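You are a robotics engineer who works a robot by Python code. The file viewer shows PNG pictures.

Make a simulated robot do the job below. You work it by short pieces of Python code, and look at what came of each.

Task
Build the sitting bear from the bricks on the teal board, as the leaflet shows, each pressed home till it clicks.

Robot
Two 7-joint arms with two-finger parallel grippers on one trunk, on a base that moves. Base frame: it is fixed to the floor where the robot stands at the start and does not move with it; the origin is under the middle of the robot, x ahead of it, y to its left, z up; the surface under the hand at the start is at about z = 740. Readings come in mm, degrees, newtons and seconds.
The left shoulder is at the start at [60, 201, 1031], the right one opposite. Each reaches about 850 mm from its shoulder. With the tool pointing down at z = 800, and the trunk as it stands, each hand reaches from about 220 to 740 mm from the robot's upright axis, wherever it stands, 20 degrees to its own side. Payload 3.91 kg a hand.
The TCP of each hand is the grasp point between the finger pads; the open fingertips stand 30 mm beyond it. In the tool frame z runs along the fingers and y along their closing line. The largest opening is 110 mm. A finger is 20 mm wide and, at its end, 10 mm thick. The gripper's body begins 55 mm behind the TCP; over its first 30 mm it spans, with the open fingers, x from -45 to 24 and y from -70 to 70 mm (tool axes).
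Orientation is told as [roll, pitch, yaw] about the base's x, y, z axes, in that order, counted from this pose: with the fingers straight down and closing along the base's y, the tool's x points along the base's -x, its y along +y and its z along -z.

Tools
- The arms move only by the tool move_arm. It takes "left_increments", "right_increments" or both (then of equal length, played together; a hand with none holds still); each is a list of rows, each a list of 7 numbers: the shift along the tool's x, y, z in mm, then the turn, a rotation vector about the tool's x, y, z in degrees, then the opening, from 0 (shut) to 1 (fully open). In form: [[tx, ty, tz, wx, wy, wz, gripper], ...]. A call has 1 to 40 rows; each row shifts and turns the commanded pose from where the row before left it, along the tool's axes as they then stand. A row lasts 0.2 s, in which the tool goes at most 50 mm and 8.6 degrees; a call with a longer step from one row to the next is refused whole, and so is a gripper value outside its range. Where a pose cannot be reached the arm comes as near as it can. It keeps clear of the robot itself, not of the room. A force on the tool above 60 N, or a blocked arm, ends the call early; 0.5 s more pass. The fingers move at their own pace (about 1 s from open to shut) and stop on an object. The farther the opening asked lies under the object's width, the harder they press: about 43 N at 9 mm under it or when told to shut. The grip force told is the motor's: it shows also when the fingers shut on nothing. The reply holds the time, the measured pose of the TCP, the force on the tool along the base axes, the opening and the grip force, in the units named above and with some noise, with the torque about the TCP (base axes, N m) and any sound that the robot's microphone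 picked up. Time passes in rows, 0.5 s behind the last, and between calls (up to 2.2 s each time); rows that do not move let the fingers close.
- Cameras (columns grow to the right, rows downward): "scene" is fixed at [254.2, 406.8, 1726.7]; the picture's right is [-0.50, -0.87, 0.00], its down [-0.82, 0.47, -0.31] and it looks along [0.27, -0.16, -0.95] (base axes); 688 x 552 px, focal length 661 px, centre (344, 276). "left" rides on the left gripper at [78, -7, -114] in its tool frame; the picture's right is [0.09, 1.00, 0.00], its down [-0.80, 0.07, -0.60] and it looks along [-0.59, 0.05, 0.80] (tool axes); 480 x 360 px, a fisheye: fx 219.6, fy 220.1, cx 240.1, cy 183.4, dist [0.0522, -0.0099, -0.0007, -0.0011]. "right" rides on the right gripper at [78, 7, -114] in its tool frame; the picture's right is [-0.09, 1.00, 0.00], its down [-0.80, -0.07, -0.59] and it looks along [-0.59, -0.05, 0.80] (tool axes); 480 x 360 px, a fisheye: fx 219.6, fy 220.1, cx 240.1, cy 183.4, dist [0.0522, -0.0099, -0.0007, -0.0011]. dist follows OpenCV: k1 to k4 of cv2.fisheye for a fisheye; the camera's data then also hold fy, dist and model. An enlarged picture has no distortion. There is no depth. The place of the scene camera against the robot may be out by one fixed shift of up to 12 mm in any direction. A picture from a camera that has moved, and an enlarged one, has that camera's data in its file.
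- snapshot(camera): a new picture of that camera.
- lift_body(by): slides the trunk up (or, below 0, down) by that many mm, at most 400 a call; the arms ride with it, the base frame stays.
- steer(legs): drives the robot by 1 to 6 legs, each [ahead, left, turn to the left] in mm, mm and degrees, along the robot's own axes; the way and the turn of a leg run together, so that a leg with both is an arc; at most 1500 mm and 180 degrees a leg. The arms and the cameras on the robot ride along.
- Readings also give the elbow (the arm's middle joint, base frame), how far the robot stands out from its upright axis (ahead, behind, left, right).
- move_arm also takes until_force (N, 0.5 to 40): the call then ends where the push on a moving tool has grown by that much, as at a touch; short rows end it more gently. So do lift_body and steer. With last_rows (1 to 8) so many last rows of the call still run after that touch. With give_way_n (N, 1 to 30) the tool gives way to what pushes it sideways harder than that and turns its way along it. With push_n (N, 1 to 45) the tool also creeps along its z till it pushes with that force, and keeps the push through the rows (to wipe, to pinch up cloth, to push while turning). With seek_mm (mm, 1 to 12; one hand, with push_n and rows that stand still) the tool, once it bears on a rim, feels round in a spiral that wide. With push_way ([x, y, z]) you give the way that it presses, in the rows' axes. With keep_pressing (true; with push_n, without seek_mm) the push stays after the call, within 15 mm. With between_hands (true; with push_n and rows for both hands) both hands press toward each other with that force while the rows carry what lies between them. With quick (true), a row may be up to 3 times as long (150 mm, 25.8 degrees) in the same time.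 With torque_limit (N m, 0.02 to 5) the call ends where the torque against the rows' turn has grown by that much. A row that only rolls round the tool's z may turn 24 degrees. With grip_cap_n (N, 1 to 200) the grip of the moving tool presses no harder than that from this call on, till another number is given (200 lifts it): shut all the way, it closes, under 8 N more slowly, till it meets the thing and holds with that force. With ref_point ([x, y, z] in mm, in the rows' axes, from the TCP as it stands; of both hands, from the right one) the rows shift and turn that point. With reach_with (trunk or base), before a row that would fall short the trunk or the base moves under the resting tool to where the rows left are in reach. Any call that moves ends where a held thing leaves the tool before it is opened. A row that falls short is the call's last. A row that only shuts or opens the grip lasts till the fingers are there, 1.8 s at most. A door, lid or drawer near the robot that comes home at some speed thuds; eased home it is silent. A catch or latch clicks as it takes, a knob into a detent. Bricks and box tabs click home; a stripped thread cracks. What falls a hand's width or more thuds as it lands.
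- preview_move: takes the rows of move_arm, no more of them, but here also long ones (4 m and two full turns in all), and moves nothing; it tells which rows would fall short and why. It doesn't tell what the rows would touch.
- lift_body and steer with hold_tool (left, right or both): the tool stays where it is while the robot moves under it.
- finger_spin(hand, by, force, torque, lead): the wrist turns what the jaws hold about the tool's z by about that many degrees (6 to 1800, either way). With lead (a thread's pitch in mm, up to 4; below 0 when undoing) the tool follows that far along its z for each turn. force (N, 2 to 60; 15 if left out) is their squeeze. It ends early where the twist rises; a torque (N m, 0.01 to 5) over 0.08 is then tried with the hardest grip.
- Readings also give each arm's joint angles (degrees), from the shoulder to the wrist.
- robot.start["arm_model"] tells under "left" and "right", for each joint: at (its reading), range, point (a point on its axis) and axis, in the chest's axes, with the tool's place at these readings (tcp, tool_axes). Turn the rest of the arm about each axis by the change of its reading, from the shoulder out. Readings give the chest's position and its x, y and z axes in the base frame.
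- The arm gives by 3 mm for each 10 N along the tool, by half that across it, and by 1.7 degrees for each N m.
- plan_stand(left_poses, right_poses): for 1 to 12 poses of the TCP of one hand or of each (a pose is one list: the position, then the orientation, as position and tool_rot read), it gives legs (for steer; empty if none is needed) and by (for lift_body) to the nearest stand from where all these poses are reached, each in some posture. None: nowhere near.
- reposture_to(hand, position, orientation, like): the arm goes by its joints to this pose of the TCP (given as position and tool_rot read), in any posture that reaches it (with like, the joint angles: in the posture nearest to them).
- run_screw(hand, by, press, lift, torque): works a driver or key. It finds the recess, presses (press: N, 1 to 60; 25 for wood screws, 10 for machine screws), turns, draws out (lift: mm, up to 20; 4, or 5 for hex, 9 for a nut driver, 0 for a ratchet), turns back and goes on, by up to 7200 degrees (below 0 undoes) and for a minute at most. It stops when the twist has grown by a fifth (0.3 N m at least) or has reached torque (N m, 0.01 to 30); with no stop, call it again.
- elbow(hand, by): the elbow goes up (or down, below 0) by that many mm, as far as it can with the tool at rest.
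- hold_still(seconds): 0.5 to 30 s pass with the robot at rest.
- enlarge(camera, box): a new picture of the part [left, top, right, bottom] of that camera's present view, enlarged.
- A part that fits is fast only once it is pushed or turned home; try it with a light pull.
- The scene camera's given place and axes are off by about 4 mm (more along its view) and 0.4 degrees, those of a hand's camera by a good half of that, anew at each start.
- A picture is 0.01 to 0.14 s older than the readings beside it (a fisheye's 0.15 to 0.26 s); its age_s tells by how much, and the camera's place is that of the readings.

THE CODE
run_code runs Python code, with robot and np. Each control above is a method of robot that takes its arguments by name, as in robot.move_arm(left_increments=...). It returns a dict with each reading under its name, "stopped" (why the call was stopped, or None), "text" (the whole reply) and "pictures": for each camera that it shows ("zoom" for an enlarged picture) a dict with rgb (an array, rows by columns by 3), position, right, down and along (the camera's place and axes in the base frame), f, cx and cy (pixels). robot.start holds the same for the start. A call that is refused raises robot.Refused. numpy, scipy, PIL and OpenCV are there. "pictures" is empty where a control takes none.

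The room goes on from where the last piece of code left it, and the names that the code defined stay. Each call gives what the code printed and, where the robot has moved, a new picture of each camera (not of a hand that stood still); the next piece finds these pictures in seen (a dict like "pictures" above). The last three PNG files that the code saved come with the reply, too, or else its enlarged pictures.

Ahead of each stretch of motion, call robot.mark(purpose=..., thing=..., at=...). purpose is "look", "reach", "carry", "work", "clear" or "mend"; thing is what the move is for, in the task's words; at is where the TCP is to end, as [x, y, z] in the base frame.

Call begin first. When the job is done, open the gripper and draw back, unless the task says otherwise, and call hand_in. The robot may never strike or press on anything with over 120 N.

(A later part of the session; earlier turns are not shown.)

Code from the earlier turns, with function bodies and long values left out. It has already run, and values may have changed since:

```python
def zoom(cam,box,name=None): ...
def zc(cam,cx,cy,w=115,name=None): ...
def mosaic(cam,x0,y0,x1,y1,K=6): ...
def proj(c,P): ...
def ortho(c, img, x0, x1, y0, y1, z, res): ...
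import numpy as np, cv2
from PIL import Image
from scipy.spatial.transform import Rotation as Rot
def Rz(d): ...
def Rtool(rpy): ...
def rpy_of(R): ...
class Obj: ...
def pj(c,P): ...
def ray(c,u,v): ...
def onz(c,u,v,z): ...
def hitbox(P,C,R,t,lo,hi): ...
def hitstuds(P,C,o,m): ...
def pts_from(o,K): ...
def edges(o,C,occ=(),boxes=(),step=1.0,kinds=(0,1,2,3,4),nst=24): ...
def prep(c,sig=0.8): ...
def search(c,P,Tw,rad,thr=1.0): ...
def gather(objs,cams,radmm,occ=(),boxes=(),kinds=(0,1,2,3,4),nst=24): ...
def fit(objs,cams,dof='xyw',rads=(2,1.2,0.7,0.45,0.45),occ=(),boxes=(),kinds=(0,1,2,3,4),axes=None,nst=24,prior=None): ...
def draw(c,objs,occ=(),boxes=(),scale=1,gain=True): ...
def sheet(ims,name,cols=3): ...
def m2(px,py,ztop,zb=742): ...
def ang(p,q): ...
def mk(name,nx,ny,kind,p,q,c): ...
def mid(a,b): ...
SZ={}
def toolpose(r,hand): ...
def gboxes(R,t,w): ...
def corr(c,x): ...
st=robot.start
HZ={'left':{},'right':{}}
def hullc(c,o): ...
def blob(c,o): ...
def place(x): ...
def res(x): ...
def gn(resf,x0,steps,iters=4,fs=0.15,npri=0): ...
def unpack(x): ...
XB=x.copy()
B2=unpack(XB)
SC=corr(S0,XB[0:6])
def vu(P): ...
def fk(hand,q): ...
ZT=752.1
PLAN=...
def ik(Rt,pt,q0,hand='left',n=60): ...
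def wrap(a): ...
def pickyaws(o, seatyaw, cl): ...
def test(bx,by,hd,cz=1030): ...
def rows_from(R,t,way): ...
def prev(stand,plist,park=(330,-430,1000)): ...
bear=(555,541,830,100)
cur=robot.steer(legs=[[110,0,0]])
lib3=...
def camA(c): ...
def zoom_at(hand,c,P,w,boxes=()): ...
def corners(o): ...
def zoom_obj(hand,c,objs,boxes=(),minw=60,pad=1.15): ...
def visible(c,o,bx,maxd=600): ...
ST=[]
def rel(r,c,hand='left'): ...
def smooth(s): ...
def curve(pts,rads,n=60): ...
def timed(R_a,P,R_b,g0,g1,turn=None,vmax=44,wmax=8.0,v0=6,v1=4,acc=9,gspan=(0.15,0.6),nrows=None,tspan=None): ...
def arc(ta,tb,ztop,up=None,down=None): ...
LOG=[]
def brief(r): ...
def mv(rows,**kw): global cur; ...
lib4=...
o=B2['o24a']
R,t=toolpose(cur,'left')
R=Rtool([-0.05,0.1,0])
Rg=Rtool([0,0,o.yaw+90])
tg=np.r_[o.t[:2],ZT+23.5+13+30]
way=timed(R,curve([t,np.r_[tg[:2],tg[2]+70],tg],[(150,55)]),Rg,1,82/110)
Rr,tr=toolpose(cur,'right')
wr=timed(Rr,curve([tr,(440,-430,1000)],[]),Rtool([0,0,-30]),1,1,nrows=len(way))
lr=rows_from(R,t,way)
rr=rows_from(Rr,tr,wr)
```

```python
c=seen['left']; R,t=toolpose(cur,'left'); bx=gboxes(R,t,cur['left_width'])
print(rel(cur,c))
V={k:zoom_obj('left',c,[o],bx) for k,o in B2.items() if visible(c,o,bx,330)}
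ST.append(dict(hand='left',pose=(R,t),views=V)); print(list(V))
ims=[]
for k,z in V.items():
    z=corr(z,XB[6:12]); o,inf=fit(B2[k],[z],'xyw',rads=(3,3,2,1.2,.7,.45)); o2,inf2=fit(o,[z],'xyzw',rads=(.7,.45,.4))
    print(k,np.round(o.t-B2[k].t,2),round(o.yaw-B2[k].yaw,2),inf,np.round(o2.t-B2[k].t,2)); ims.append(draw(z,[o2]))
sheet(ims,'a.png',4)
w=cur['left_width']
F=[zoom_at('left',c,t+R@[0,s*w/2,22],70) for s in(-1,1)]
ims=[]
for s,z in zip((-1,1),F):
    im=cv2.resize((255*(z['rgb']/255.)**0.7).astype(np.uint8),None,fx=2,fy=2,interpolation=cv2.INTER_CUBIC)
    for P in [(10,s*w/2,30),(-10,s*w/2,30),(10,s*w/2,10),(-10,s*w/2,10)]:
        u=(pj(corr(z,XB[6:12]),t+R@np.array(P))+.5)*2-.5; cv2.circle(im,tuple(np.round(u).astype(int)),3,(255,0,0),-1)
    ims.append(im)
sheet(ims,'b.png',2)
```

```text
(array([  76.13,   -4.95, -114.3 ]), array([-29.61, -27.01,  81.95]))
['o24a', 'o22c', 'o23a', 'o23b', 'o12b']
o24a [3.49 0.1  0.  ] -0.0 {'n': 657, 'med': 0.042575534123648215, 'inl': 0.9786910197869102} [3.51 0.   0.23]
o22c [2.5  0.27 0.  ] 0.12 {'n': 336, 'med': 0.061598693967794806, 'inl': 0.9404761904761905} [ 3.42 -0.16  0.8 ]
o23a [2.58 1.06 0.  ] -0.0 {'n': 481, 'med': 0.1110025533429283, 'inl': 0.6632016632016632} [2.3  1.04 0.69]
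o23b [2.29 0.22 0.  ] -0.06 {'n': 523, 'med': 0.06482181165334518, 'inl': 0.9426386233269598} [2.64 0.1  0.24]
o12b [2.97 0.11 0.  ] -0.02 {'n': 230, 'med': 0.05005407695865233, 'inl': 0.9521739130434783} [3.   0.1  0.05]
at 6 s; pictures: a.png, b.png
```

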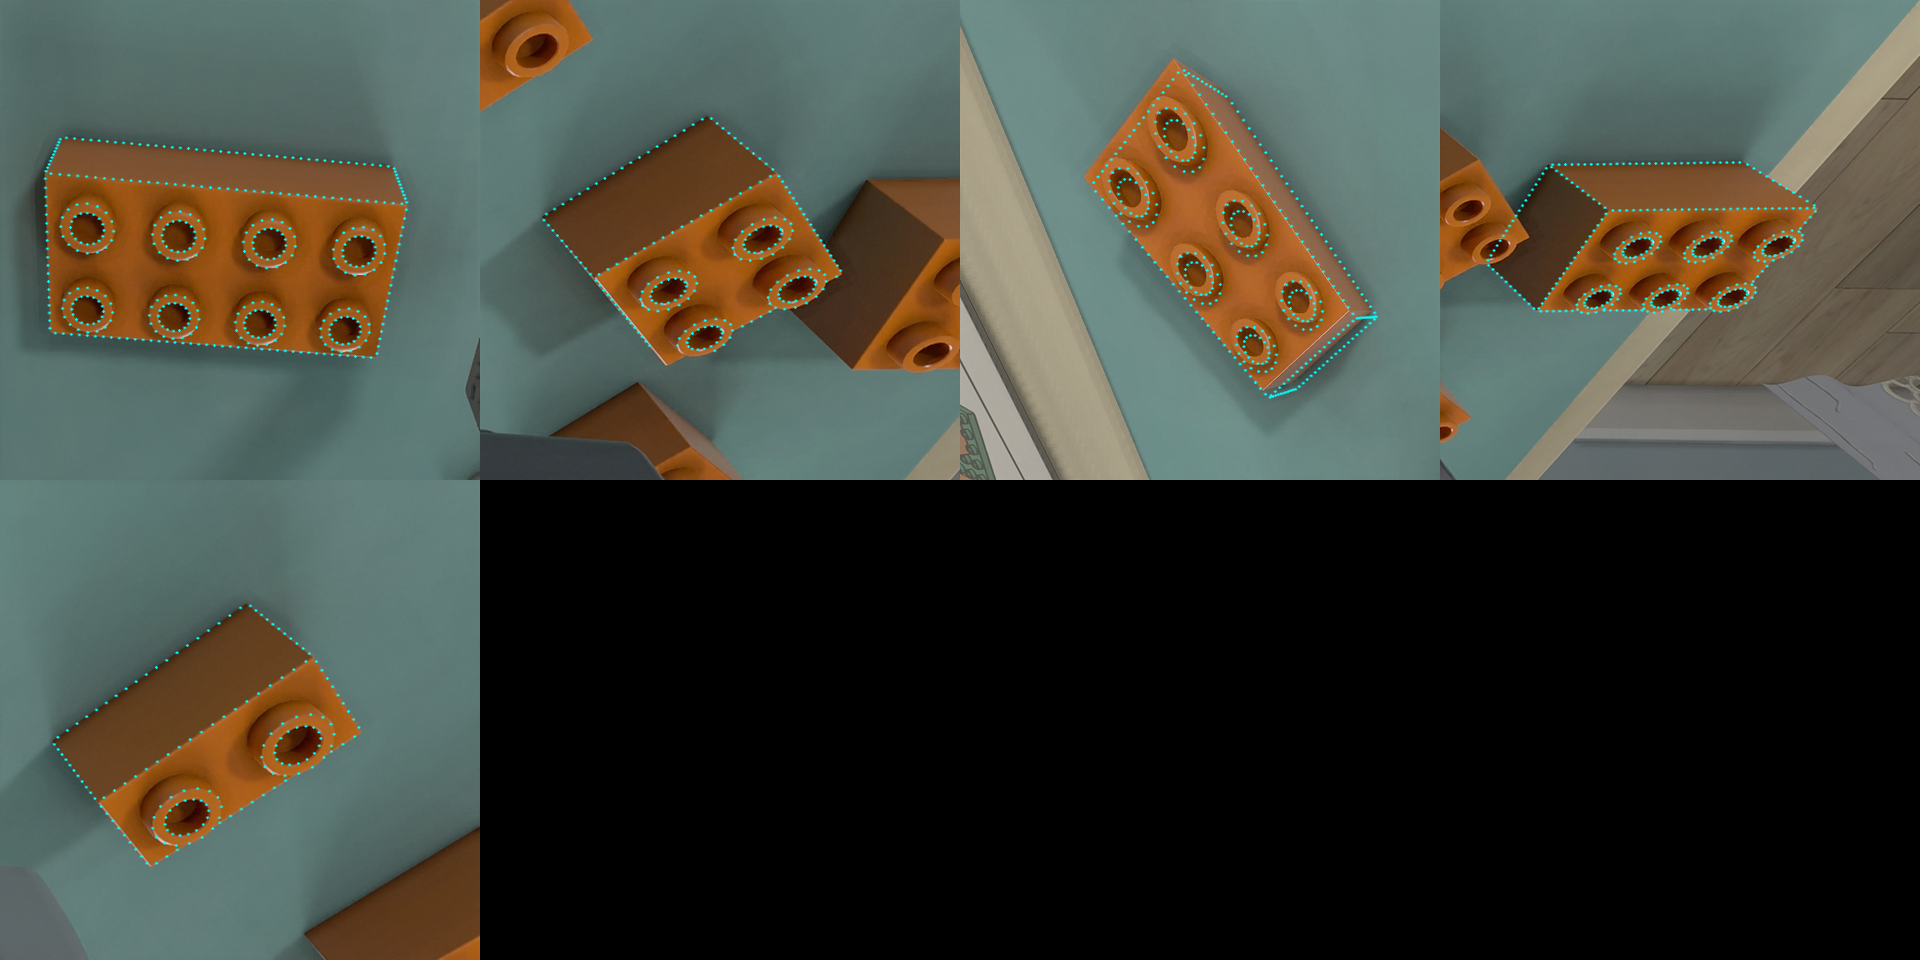

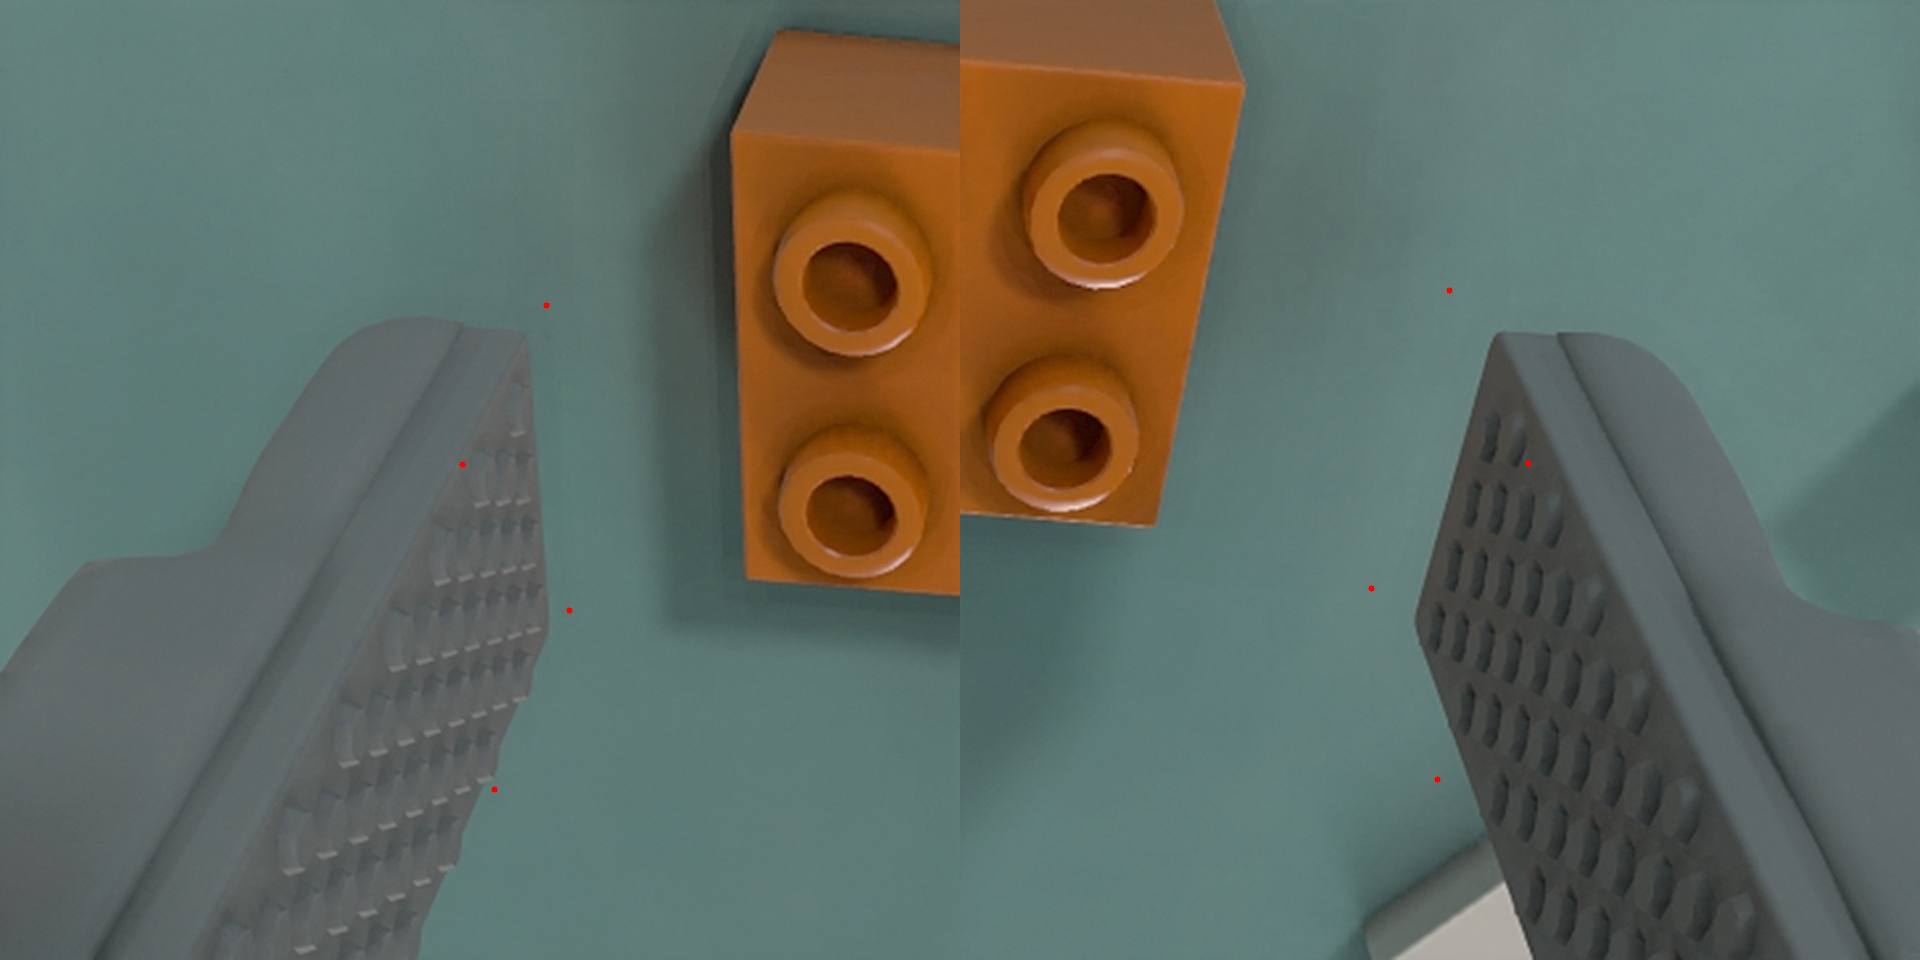

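```python
# nominal hand-eye
NOM=np.array([[0.09,1.0,0.0],[-0.80,0.07,-0.60],[-0.59,0.05,0.80]]).T
HE_R=Rot.from_rotvec(np.mean([[-29.54,-27.09,81.82],[-29.5,-26.88,81.87],[-29.61,-27.01,81.95]],0),degrees=True).as_matrix()
print(np.round(HE_R.T,4))
def tray(z,u,v,s=2):
    u=(u+.5)/s-.5;v=(v+.5)/s-.5
    return HE_R@np.array([(u+.5-z['cx'])/z['f'],(v+.5-z['cy'])/z['f'],1])
for a,b in [((135,601),(537,333)),((68,797),(456,627))]:
    d1=tray(ST[1]['views']['base'],*a); d2=tray(F[1],*b)
    s=np.linalg.lstsq(np.stack([d1,-d2],1),np.array([0,(109.9-81.6)/2,0]),rcond=None)
    print(s[0],s[1],d2*s[0][1]+[78,-7,-114])
for z,p in [(F[0],(526,332)),(F[0],(549,632)),(F[1],(537,333)),(F[1],(456,627))]:
    d=tray(z,*p); print(np.round(d*144/d[2]+[78,-7,-114],2))
ims=[cv2.resize((255*(v['rgb']/255.)**0.7).astype(np.uint8),None,fx=1,fy=1) for v in [HZ['left']['base'],HZ['left']['wta'],HZ['left']['o24b'],ST[1]['views']['kt'],ST[1]['views']['k12b'],ST[1]['views']['o12c'],HZ['right']['kt'],ST[3]['views']['op22']]]
sheet(ims,'a.png',4)
```

```text
[[ 0.0874  0.9962 -0.001 ]
 [-0.8003  0.0696 -0.5955]
 [-0.5932  0.0528  0.8033]]
[156.28633318 155.5342926 ] [0.00070937] [10.8172094  41.33105592 26.82788465]
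[168.47131355 167.74246889] [0.05205899] [-9.11803586 41.48113098 27.2941855 ]
[ 10.04 -43.55  30.  ]
[ -9.85 -43.65  30.  ]
[ 9.3  42.42 30.  ]
[-10.79  42.41  30.  ]
at 6 s; pictures: a.png
```

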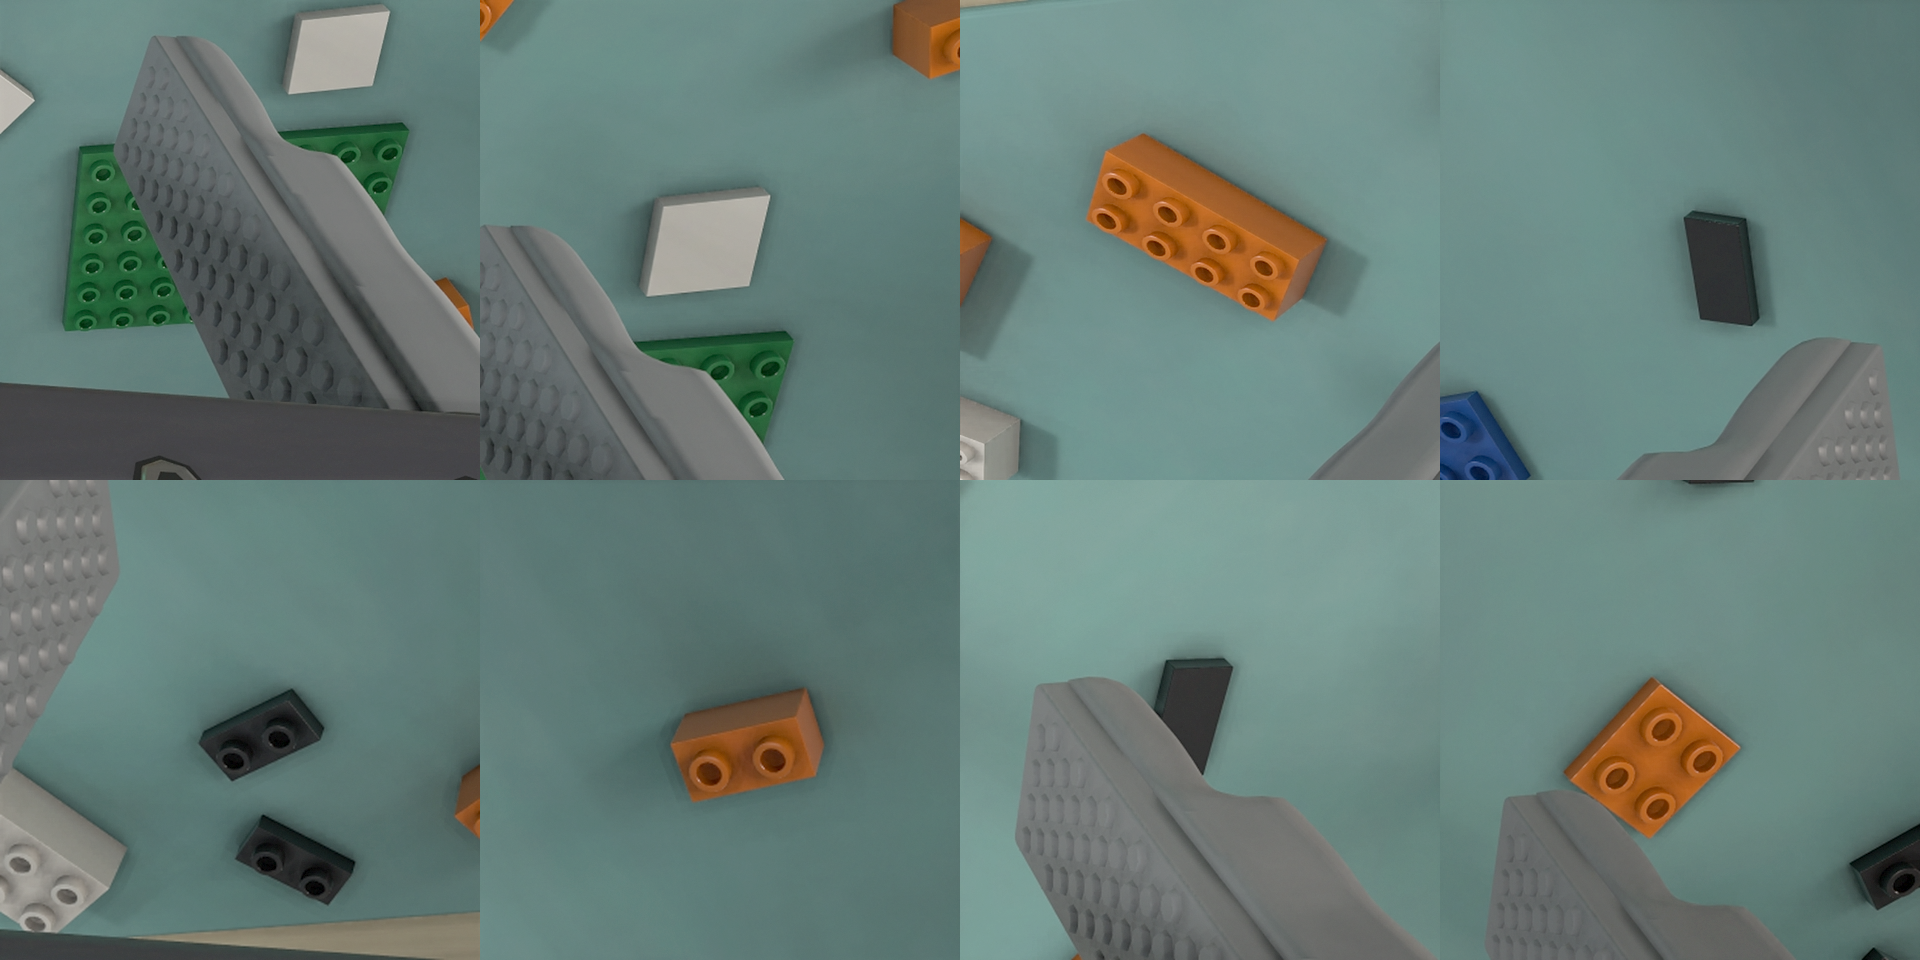

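```python
HE_R=HE_R@Rot.from_rotvec(XB[9:12],degrees=True).as_matrix()
pp=np.array([tray(z,*p)*144/tray(z,*p)[2] for z,p in [(F[0],(526,332)),(F[0],(549,632)),(F[1],(537,333)),(F[1],(456,627))]])
HE_t=np.array([0,0,30])-pp.mean(0); print(HE_t,np.round(pp+HE_t,2))
lib5=r'''
def setcam(z,R,t):
    d=dict(z); d['position']=t+R@HE_t; d['right'],d['down'],d['along']=(R@HE_R).T; return d
def coarse(objs,cams,span=6,step=0.5,occ=(),boxes=(),yaws=(0,),axes=np.eye(3)):
    g=np.arange(-span,span+1e-6,step); D=np.array([[a,b,0] for a in g for b in g])@axes.T; best=(-1,None,0)
    ctr=objs[0].t
    for dy in yaws:
        Ry=Rot.from_rotvec(axes[:,2]*dy,degrees=True).as_matrix(); os_=[o.moved(Ry,ctr-Ry@ctr) for o in objs]; sc=np.zeros(len(D))
        for c in cams:
            ppm=c['f']/((ctr-c['position'])@c['along'])
            im=cv2.GaussianBlur(prep(c),(0,0),max(0.8,0.3*ppm)); gx=cv2.Sobel(im,cv2.CV_32F,1,0)/8;gy=cv2.Sobel(im,cv2.CV_32F,0,1)/8
            for o in os_:
                K,T=edges(o,c['position'],list(os_)+list(occ),list(boxes)+list(c.get('boxes',[])),step=2,nst=12)
                if len(K)==0: continue
                P=pts_from(o,K)@o.R.T+o.t; tn=pj(c,P+0.05*T@o.R.T)-pj(c,P); tn/=np.maximum(np.linalg.norm(tn,axis=1,keepdims=True),1e-9)
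                uv=pj(c,P[None]+D[:,None]).astype(np.float32)
                a=cv2.remap(gx,uv[...,0],uv[...,1],cv2.INTER_LINEAR);b=cv2.remap(gy,uv[...,0],uv[...,1],cv2.INTER_LINEAR)
                sc+=np.sqrt(np.linalg.norm(-a*tn[None,:,1,None]+b*tn[None,:,0,None],axis=-1)).sum(1)
        if sc.max()>best[0]: best=(sc.max(),D[sc.argmax()],Ry)
    return [o.moved(best[2],ctr-best[2]@ctr+best[1]) for o in objs]
def intool(o,R,t): return o.moved(R.T,-R.T@t)
def station():
    R,t=toolpose(cur,'left'); c=setcam(cur['pictures']['left'] if 'left' in cur['pictures'] else robot.snapshot(camera='left')['pictures']['left'],R,t)
    return R,t,c,gboxes(R,t,cur['left_width']+4.4)
def shot(c,R,t,objs,bx,**k): return setcam(zoom_obj('left',c,objs,bx,**k),R,t)
def see_loose(k,off=(0,0,0),span=5):
    R,t,c,bx=station(); o=B2[k].copy(); o.t=o.t+off
    z=shot(c,R,t,[o],bx,pad=1.3); o=coarse([o],[z],span)[0]
    o,inf=fit(o,[z],'xyzw',rads=(1,0.7,0.5,0.35,0.35))
    return o,inf,z,R,t
'''
open('lib5.py','w').write(lib5); exec(lib5)
o,inf,z,R,t=see_loose('o24a'); print(o,inf,o.t-B2['o24a'].t); print('in tool',intool(o,R,t))
o6,inf=fit(o,[z],'xyzrpw',rads=(.4,.35,.3)); print(o6,inf)
# whole-view check of the tilt
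ks=list(V); cams=[setcam(V[k],R,t) for k in ks]
grp=[B2[k].moved(np.eye(3),o.t-B2['o24a'].t) for k in ks]
g,inf=fit(grp,cams,'xyzrpw',rads=(1,.7,.5,.4)); print(g[0],inf,Rot.from_matrix(g[0].R@B2[ks[0]].R.T).as_rotvec(degrees=True))
```

```text
[  77.50080153   -6.06099086 -114.        ] [[ 10.2  -42.87  30.  ]
 [ -9.61 -42.92  30.  ]
 [  9.7   42.9   30.  ]
 [-10.28  42.89  30.  ]]
o24a 4x2b t=[579.12 367.88 751.72] rpy=[0.   0.   6.87] {'n': 657, 'med': 0.03407237539445526, 'inl': 0.9710806697108066} [ 4.64265294 -1.56388231 -0.40886265]
in tool o24a 4x2b t=[ 0.72 -2.09 66.68] rpy=[179.7   -0.   -90.07]
o24a 4x2b t=[579.18 367.87 751.69] rpy=[-0.08 -0.19  6.79] {'n': 657, 'med': 0.03342374588419333, 'inl': 0.9710806697108066}
o24a 4x2b t=[579.19 367.7  751.97] rpy=[-0.04 -0.01  6.84] {'n': 2769, 'med': 0.04991616259750866, 'inl': 0.9288551823763092} [-0.03620021 -0.01065293  0.06390597]
at 6 s; pictures: 179_zoom.png
```

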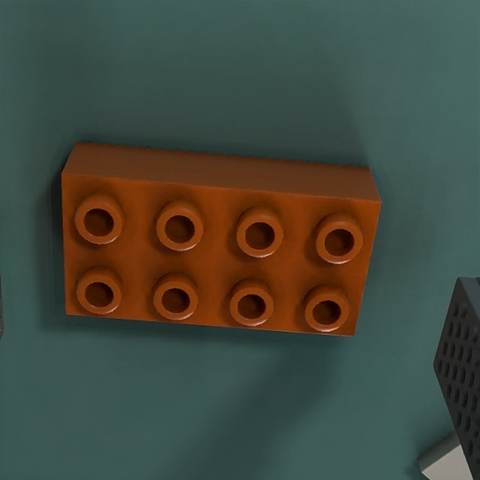

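```python
def line(R,t,R2,t2,g0,g1,**k):
    return timed(R,curve([t,t2],[]),R2,g0,g1,**k)
def grip_rows(R,t,Rg,tg,g):
    # sideways correction early, straight down at the end
    mid_=np.r_[tg[:2],tg[2]+0.55*(t[2]-tg[2])]
    way=timed(R,curve([t,mid_,tg],[(10,6)]),Rg,g,g,vmax=14,v0=4,v1=2,acc=4,tspan=(0,0.6))
    return rows_from(R,t,way)
Rg=Rtool([0,0,o.yaw+90]); tg=np.r_[o.t[:2],o.t[2]+7.5+30]
rows=grip_rows(R,t,Rg,tg,82/110)+[[0,0,0,0,0,0,82/110],[0,0,0,0,0,0,0.0]]
print(np.round(rows,2))
robot.mark(purpose='reach',thing='orange 2x4 brick (first leg)',at=list(map(float,tg)))
mv(rows)
def see_held(h0,dof='xyzrpw',occ=()):
    R,t,c,bx=station(); o=h0.moved(R,t)
    bx=[(b[0],b[1],np.array(b[2])+[0,0.9*(i in(1,2)),0],np.array(b[3])-[0,0.9*(i in (3,4)),0]) for i,b in enumerate(bx)]
    z=shot(c,R,t,[o],bx,pad=1.1); o=coarse([o],[z],3,axes=R)[0]
    o,inf=fit(o,[z],'xyzw',rads=(1,0.7,0.5),axes=R)
    o,inf=fit(o,[z],dof,rads=(0.5,0.35,0.3),axes=R)
    return intool(o,R,t),inf,z,o
h,inf,z,ow=see_held(intool(o,Rg,tg)); print(h,inf,ow)
sheet([draw(z,[ow],scale=2)],'a.png')
```

```text
[[ 0.15 -0.73  4.65 -0.    0.07 -0.02  0.75]
 [ 0.2  -0.95  7.4  -0.    0.15 -0.03  0.75]
 [ 0.08 -0.4   8.39 -0.    0.08 -0.02  0.75]
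 [-0.   -0.    5.75  0.    0.    0.    0.75]
 [-0.   -0.    2.99  0.    0.    0.    0.75]
 [ 0.    0.    0.    0.    0.    0.    0.75]
 [ 0.    0.    0.    0.    0.    0.    0.  ]]
time_s 8.4 | position [576.0, 368.9, 790.8] | tool_rot [0.3, 0.4, 96.7] | wrist_force [0.3, -0.4, -0.2] | wrist_torque [0.01, 0.0, 0.0] | width 62.5 | gripper_force 42.8 | joint angles [11.2, 43.2, -16.5, 94.1, -11.6, 36.9, 83.0] | stopped None {'left_mean force': [0.17, -0.04, 0.12], 'right_mean force': [0.14, 0.11, -0.01], "left joints allow a turn about the tool's z of": [290.0, -140.0]}
o24a 4x2b t=[ 0.4  -0.25 38.12] rpy=[-1.796e+02  1.200e-01 -8.970e+01] {'n': 646, 'med': 0.035710453052718125, 'inl': 0.958204334365325} o24a 4x2b t=[576.13 368.25 752.68] rpy=[0.   0.18 6.4 ]
at 8 s; pictures: scene, left, a.png
```

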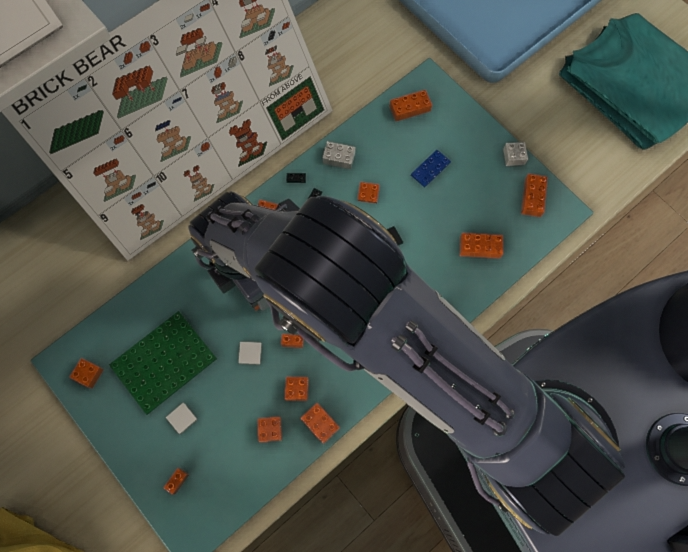

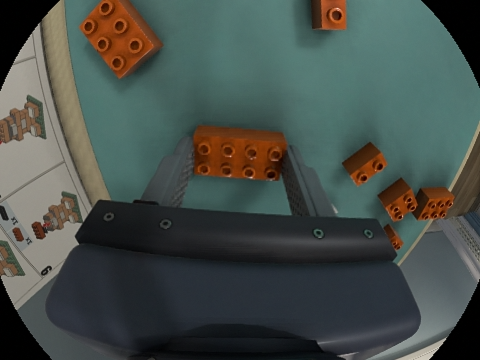

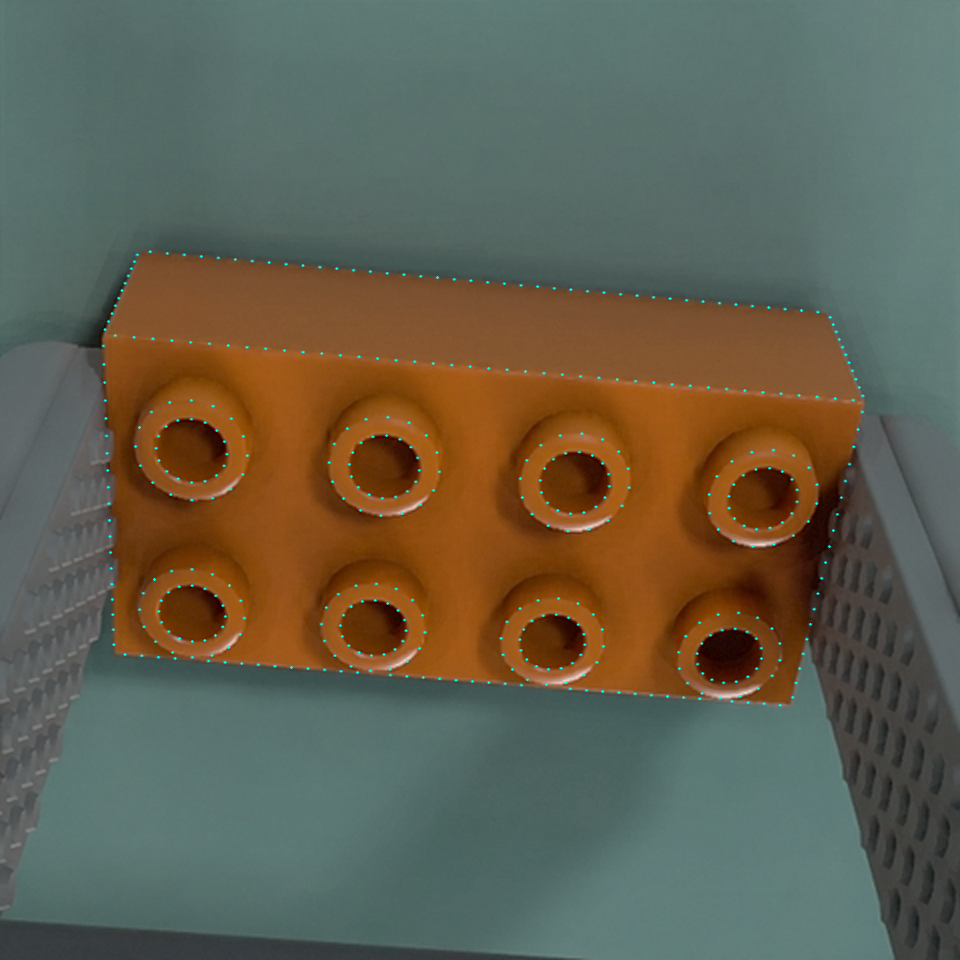

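```python
lib6=r'''
def locate(objs_views,R,t,rads=(1,.7,.5,.4,.35),occ=(),span=6,dof='xyzrpw'):
    """tool pose in the map from views of known things; R,t: the guess"""
    objs=[o for o,z in objs_views]; cams=[setcam(z,R,t) for o,z in objs_views]
    g=coarse(objs[:1],cams[:1],span,occ=occ) ; d=g[0].t-objs[0].t
    g=[o.moved(np.eye(3),d) for o in objs]
    g,inf=fit(g,cams,dof,rads=(1.6,)+tuple(rads),occ=occ)
    Rd=objs[0].R@g[0].R.T; td=objs[0].t-Rd@g[0].t
    return Rd@R,Rd@t+td,inf
'''
open('lib6.py','w').write(lib6); exec(lib6)
ks=['o23a','o12b','o22c','o23b']
Rp,tp=ST[-1]['pose']
Ra,ta,inf=locate([(B2[k],V[k]) for k in ks],Rp,tp); print('hover',ta.round(2),rpy_of(Ra).round(2),inf,'read',tp,rpy_of(Rp))
R,t,c,bx=station()
V2={k:shot(c,R,t,[B2[k]],bx,pad=1.3) for k in ks}
Rb,tb,inf=locate([(B2[k],V2[k]) for k in ks],R,t); print('grip',tb.round(2),rpy_of(Rb).round(2),inf,'read',t,rpy_of(R))
print('vision step',(tb-ta).round(2),'commanded',(tg-tp).round(2),'read',(t-tp).round(2))
print('picture pose',rel(cur,cur['pictures']['left']))
print(h.moved(Rb,tb),B2['o24a'])
```

```text
hover [572.31 369.76 818.49] [ 4.000e-02 -2.700e-01  9.674e+01] {'n': 2114, 'med': 0.05147215826169356, 'inl': 0.9323557237464523} read [577.  368.  818.4] [ 6.36110936e-15 -3.00000000e-01  9.68000000e+01]
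grip [573.1  370.97 790.93] [ 0.21  0.33 96.78] {'n': 2128, 'med': 0.05785005045965487, 'inl': 0.9107142857142857} read [576.  368.9 790.8] [ 0.3  0.4 96.7]
vision step [  0.78   1.21 -27.56] commanded [  2.12  -0.12 -29.18] read [ -1.    0.9 -27.6]
Traceback (most recent call last):
  File "code23", line 20, in <module>
    print('picture pose',rel(cur,cur['pictures']['left']))
                                 ~~~~~~~~~~~~~~~^^^^^^^^
KeyError: 'left'
at 8 s; pictures: 186_zoom.png, 187_zoom.png, 188_zoom.png
```

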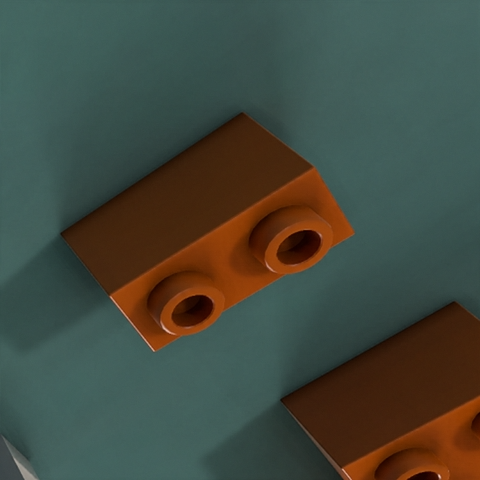

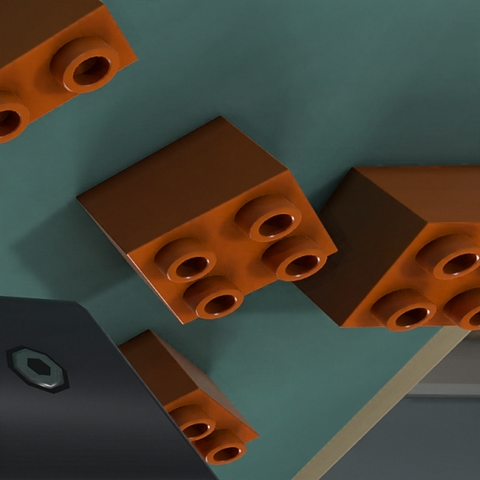

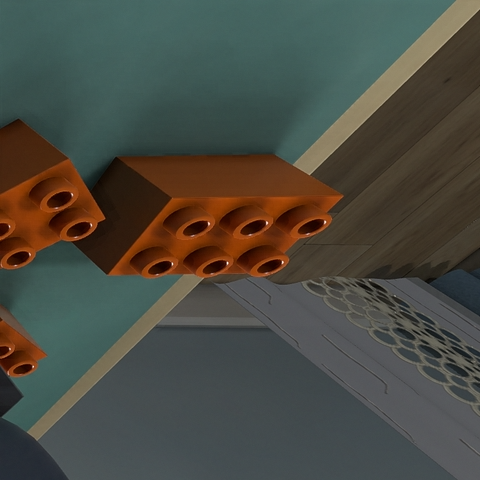

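```python
def apply_rows(R,t,rows):
    for r in rows: t=t+R@np.array(r[:3]); R=R@Rot.from_rotvec(r[3:6],degrees=True).as_matrix()
    return R,t
CMD=(Rtool([0,0,0]),np.array([461.3,319.4,1018.6]))
for rows,kw,r in LOG:
    CMD=apply_rows(*CMD,rows); print(CMD[1].round(2),rpy_of(CMD[0]).round(2))
BASE=B2['base'].copy(); BUILT=[]
def seat(i,base=None):
    base=base or BASE; nm,x,y,z,yw,cl,off=PLAN[i]; o=B2[nm].copy()
    o.t=base.t+base.R@[x,y,z]; o.R=base.R@Rz(yw); return o
def match(h,s,Rt):
    """the seat turned by the brick's symmetry so that the tool stands nearest to Rt"""
    best=None
    for k in range(0,360,90 if s.nx==s.ny else 180):
        q=s.copy(); q.R=s.R@Rz(k); R=q.R@h.R.T; a=np.linalg.norm(Rot.from_matrix(R@Rt.T).as_rotvec())
        if best is None or a<best[0]: best=(a,q,R,q.t-R@h.t)
    return best[1:]
s,Rs,ts=match(h,seat(0),Rtool([0,0,100])); print(s,rpy_of(Rs),ts)
th=ts+[0,0,11]
way=timed(Rb,arc(tb,th,tb[2]+42,up=4,down=4),Rs,0,0)
rows=rows_from(Rb,tb,way); print(np.round([w[1] for w in way],1))
robot.mark(purpose='carry',thing='orange 2x4 brick (first leg) to the green plate',at=list(map(float,ts)))
mv(rows); CMD=apply_rows(*CMD,rows); print(CMD[1].round(2),rpy_of(CMD[0]).round(2))
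```

```text
[574.82 369.62 818.84] [-1.100e-01 -4.000e-02  9.677e+01]
[577.01 369.37 789.66] [-0.1   0.26 96.84]
o24a 4x2b t=[533.41 569.22 758.52] rpy=[ 0.    0.   10.32] [  0.11773352   0.4016625  100.6194971 ] [533.11918075 569.83653789 796.64411585]
[[573.  371.4 800.6]
 [571.5 378.7 816.1]
 [567.3 400.  828.3]
 [560.8 431.9 832.8]
 [553.  471.  832.9]
 [545.5 508.3 832.9]
 [539.5 538.  830.8]
 [535.2 559.4 825. ]
 [533.2 569.4 814.8]
 [533.1 569.8 807.6]]
time_s 10.9 | position [535.6, 566.2, 806.4] | tool_rot [0.0, 0.1, 100.6] | wrist_force [-0.2, 0.7, -0.4] | wrist_torque [-0.06, -0.02, -0.01] | width 62.5 | gripper_force 42.7 | joint angles [35.8, 42.9, -13.5, 74.7, -6.4, 49.1, 59.5] | stopped None {"left joints allow a turn about the tool's z of": [260.0, -150.0]}
[536.72 568.16 806.52] [ -0.2    0.36 100.68]
at 11 s; pictures: scene, left
```

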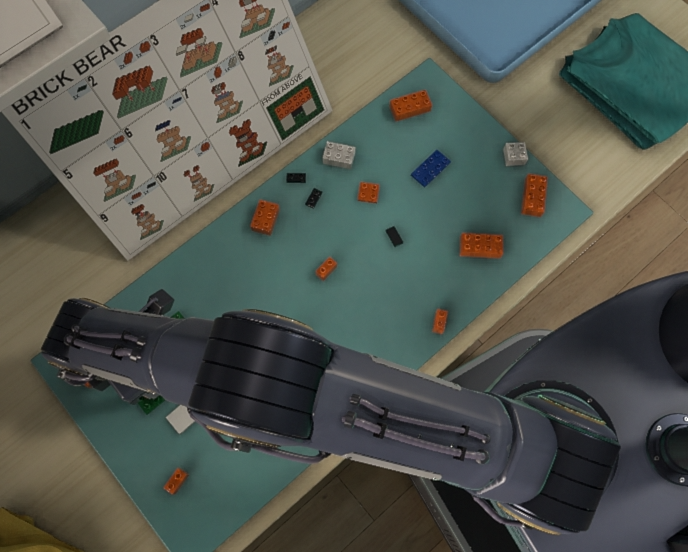

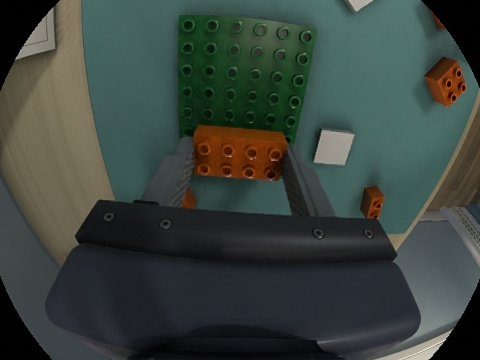

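```python
lib7=r'''
OFF=np.zeros(3)   # map minus reading
def see_seat(i,h0,held=True,span=5,save='a.png',tiltfree=True):
    """returns the tool pose in the map, the held brick in the tool, and its error against the seat in the plate's axes"""
    global OFF
    R,t,c,bx=station(); t=t+OFF; c=setcam(c,R,t)
    ims=[]
    if held:
        h,inf,zh,ow=see_held(h0); print(' held',h,inf); ims.append(draw(zh,[ow],scale=2))
    else: h=None
    objs=[BASE]+BUILT
    zs=[zoom_obj('left',c,objs,pad=1.0)]
    sd=seat(i)
    near=sd.copy(); near.t=sd.t+R[:,0]*22; near.nx=near.ny=4; near.t[2]-=10
    zs.append(zoom_obj('left',c,[near],pad=1.0,minw=80))
    w=cur['left_width']+4.4
    def cams(R,t):
        out=[]
        for z in zs: z=setcam(z,R,t); z['boxes']=gboxes(R,t,w); out.append(z)
        return out
    def occ(R,t): return [h.moved(R,t)] if h is not None else []
    def upd(g,R,t):
        Rd=objs[0].R@g[0].R.T; return Rd@R,Rd@t+objs[0].t-Rd@g[0].t
    g=coarse(objs,cams(R,t)[:1],span,occ=occ(R,t)); R,t=upd(g,R,t)
    for rad,dof in ((1.5,'xyzw'),(1.0,'xyzw'),(0.7,'xyzrpw'),(.5,'xyzrpw'),(.4,'xyzrpw'),(.35,'xyzrpw')):
        g,inf=fit(objs,cams(R,t),dof,rads=(rad,),occ=occ(R,t),nst=16); R,t=upd(g,R,t)
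    OFF=t-np.array(cur['left_position'])
    print(' tool',t.round(2),rpy_of(R).round(2),inf,'off',OFF.round(2))
    ims+=[draw(z,objs,occ(R,t),scale=2) for z in cams(R,t)[::-1]]
    sheet(ims[:2] if held else ims,save,2)
    if h is None: return R,t,None,None
    s,Rs,ts=match(h,sd,R); hw=h.moved(R,t)
    e=np.r_[BASE.R.T@(hw.t-s.t),BASE.R.T@Rot.from_matrix(hw.R@s.R.T).as_rotvec(degrees=True)]
    print(' error to seat (plate axes) xyz',e[:3].round(2),'turn',e[3:].round(2))
    return R,t,h,e
'''
open('lib7.py','w').write(lib7); exec(lib7)
OFF=np.array([-3,2,0.])
Rv,tv,h,e=see_seat(0,h)
print('aim',th,rpy_of(Rs))
```

```text
held o24a 4x2b t=[ 0.48 -0.23 38.03] rpy=[-1.7964e+02  1.0000e-01 -8.9710e+01] {'n': 645, 'med': 0.03634628522360385, 'inl': 0.9627906976744186}
 tool [531.75 567.9  807.62] [6.0000e-02 1.8000e-01 1.0052e+02] {'n': 1783, 'med': 0.06595380351511418, 'inl': 0.8810992708917554} off [-3.85  1.7   1.22]
 error to seat (plate axes) xyz [-1.6   1.68 11.06] turn [-0.03 -0.18 -0.08]
aim [533.11918075 569.83653789 807.64411585] [  0.11773352   0.4016625  100.6194971 ]
at 11 s; pictures: a.png
```

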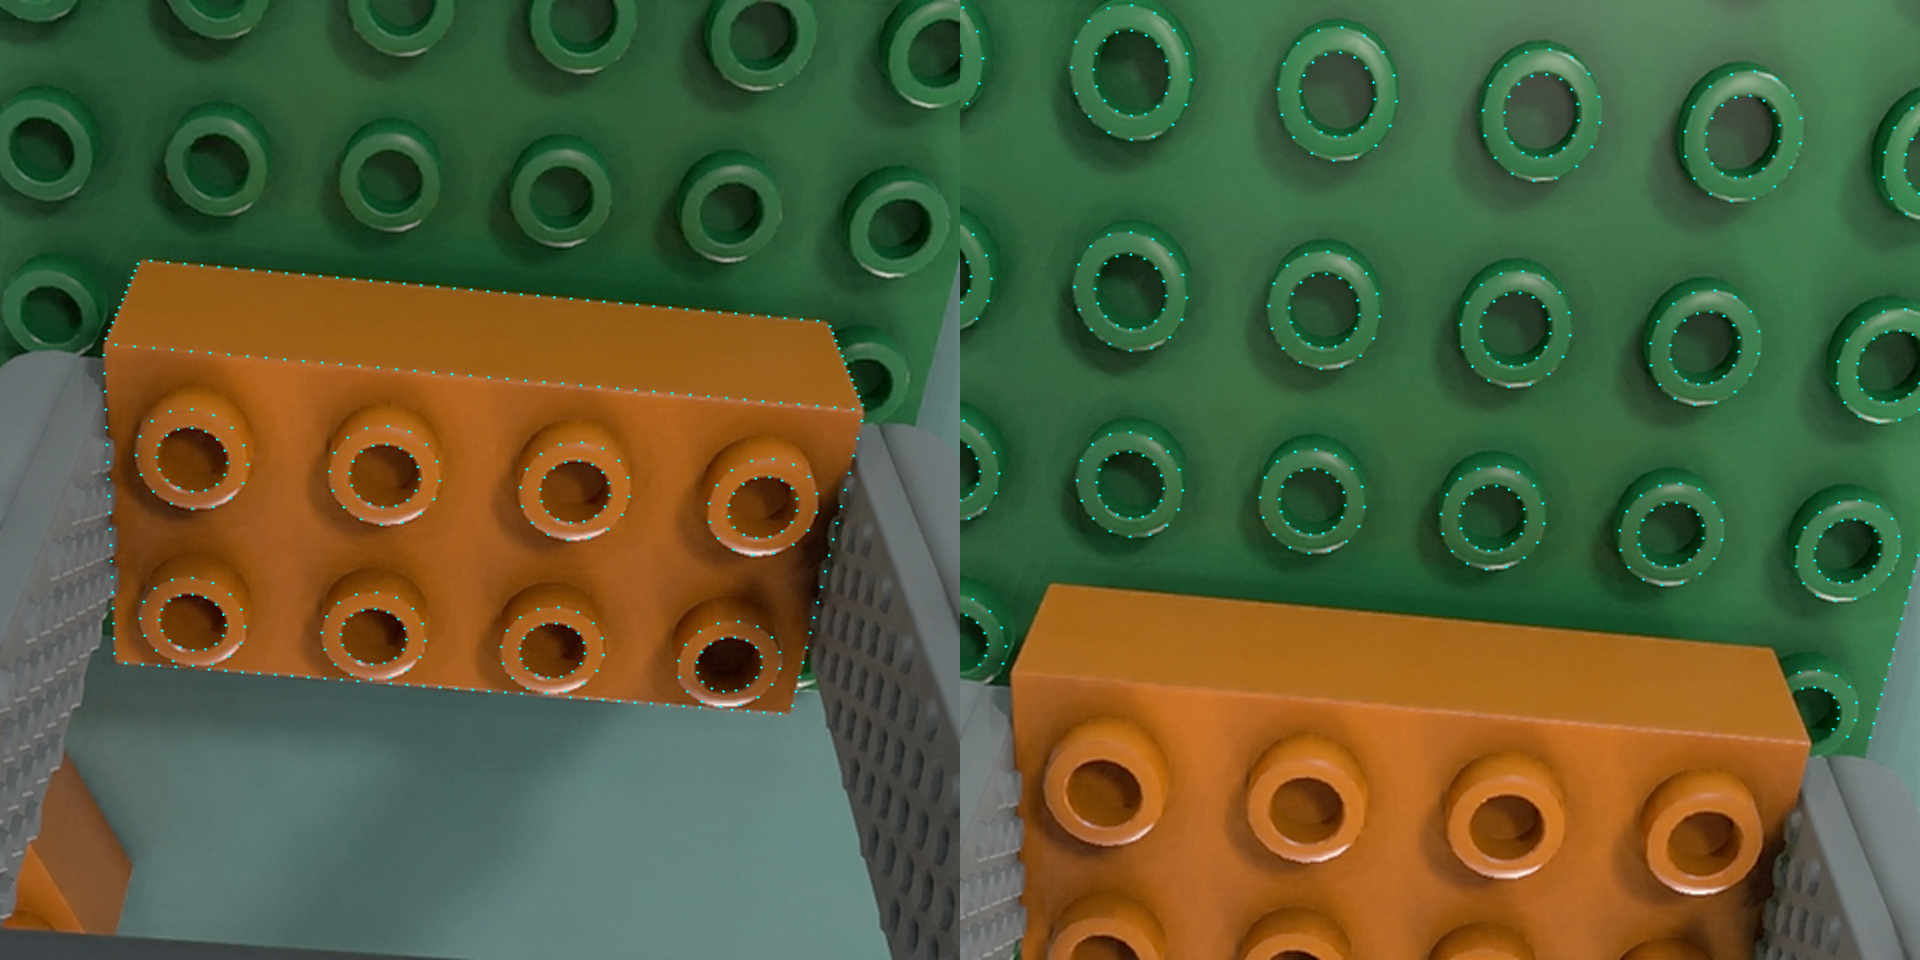

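```python
def toward(i,R,t,h,dz,bias=(0,0),n=3):
    s,Rs,ts=match(h,seat(i),R); tt=ts+BASE.R@[bias[0],bias[1],dz]
    f=np.linspace(0,1,n+1)[1:]; fx=np.minimum(1,f*1.5) if n>1 else f
    rv=Rot.from_matrix(R.T@Rs).as_rotvec()
    way=[(R@Rot.from_rotvec(rv*a).as_matrix(),np.r_[t[:2]+(tt[:2]-t[:2])*a,t[2]+(tt[2]-t[2])*b],0) for a,b in zip(fx,f)]
    return rows_from(R,t,way),Rs,ts
def mvc(rows,**kw):
    global CMD
    r=mv(rows,**kw); CMD=apply_rows(*CMD,rows); return r
rows,Rs,ts=toward(0,Rv,tv,h,6.0); print(np.round(rows,2))
mvc(rows)
Rv,tv,h,e=see_seat(0,h)
```

```text
[[-0.86 -0.85  1.68 -0.02  0.09 -0.04  0.  ]
 [-0.86 -0.86  1.68 -0.02  0.09 -0.04  0.  ]
 [-0.01 -0.    1.69  0.    0.    0.    0.  ]]
time_s 11.9 | position [535.8, 569.7, 801.2] | tool_rot [-0.3, 0.5, 100.5] | wrist_force [0.0, -0.2, 0.1] | wrist_torque [0.02, 0.02, 0.03] | width 62.5 | gripper_force 43.0 | joint angles [36.6, 43.7, -13.0, 73.8, -5.9, 49.0, 58.8] | stopped None {"left joints allow a turn about the tool's z of": [260.0, -150.0]}
 held o24a 4x2b t=[ 0.49 -0.22 38.01] rpy=[-1.7963e+02  7.0000e-02 -8.9720e+01] {'n': 646, 'med': 0.034630543864412174, 'inl': 0.9690402476780186}
 tool [532.67 571.03 801.77] [ -0.26   0.45 100.54] {'n': 1793, 'med': 0.06865645155064579, 'inl': 0.8722810931399888} off [-3.13  1.33  0.57]
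 error to seat (plate axes) xyz [1.13 0.01 5.25] turn [-0.33  0.07 -0.05]
at 12 s; pictures: scene, left, a.png
```

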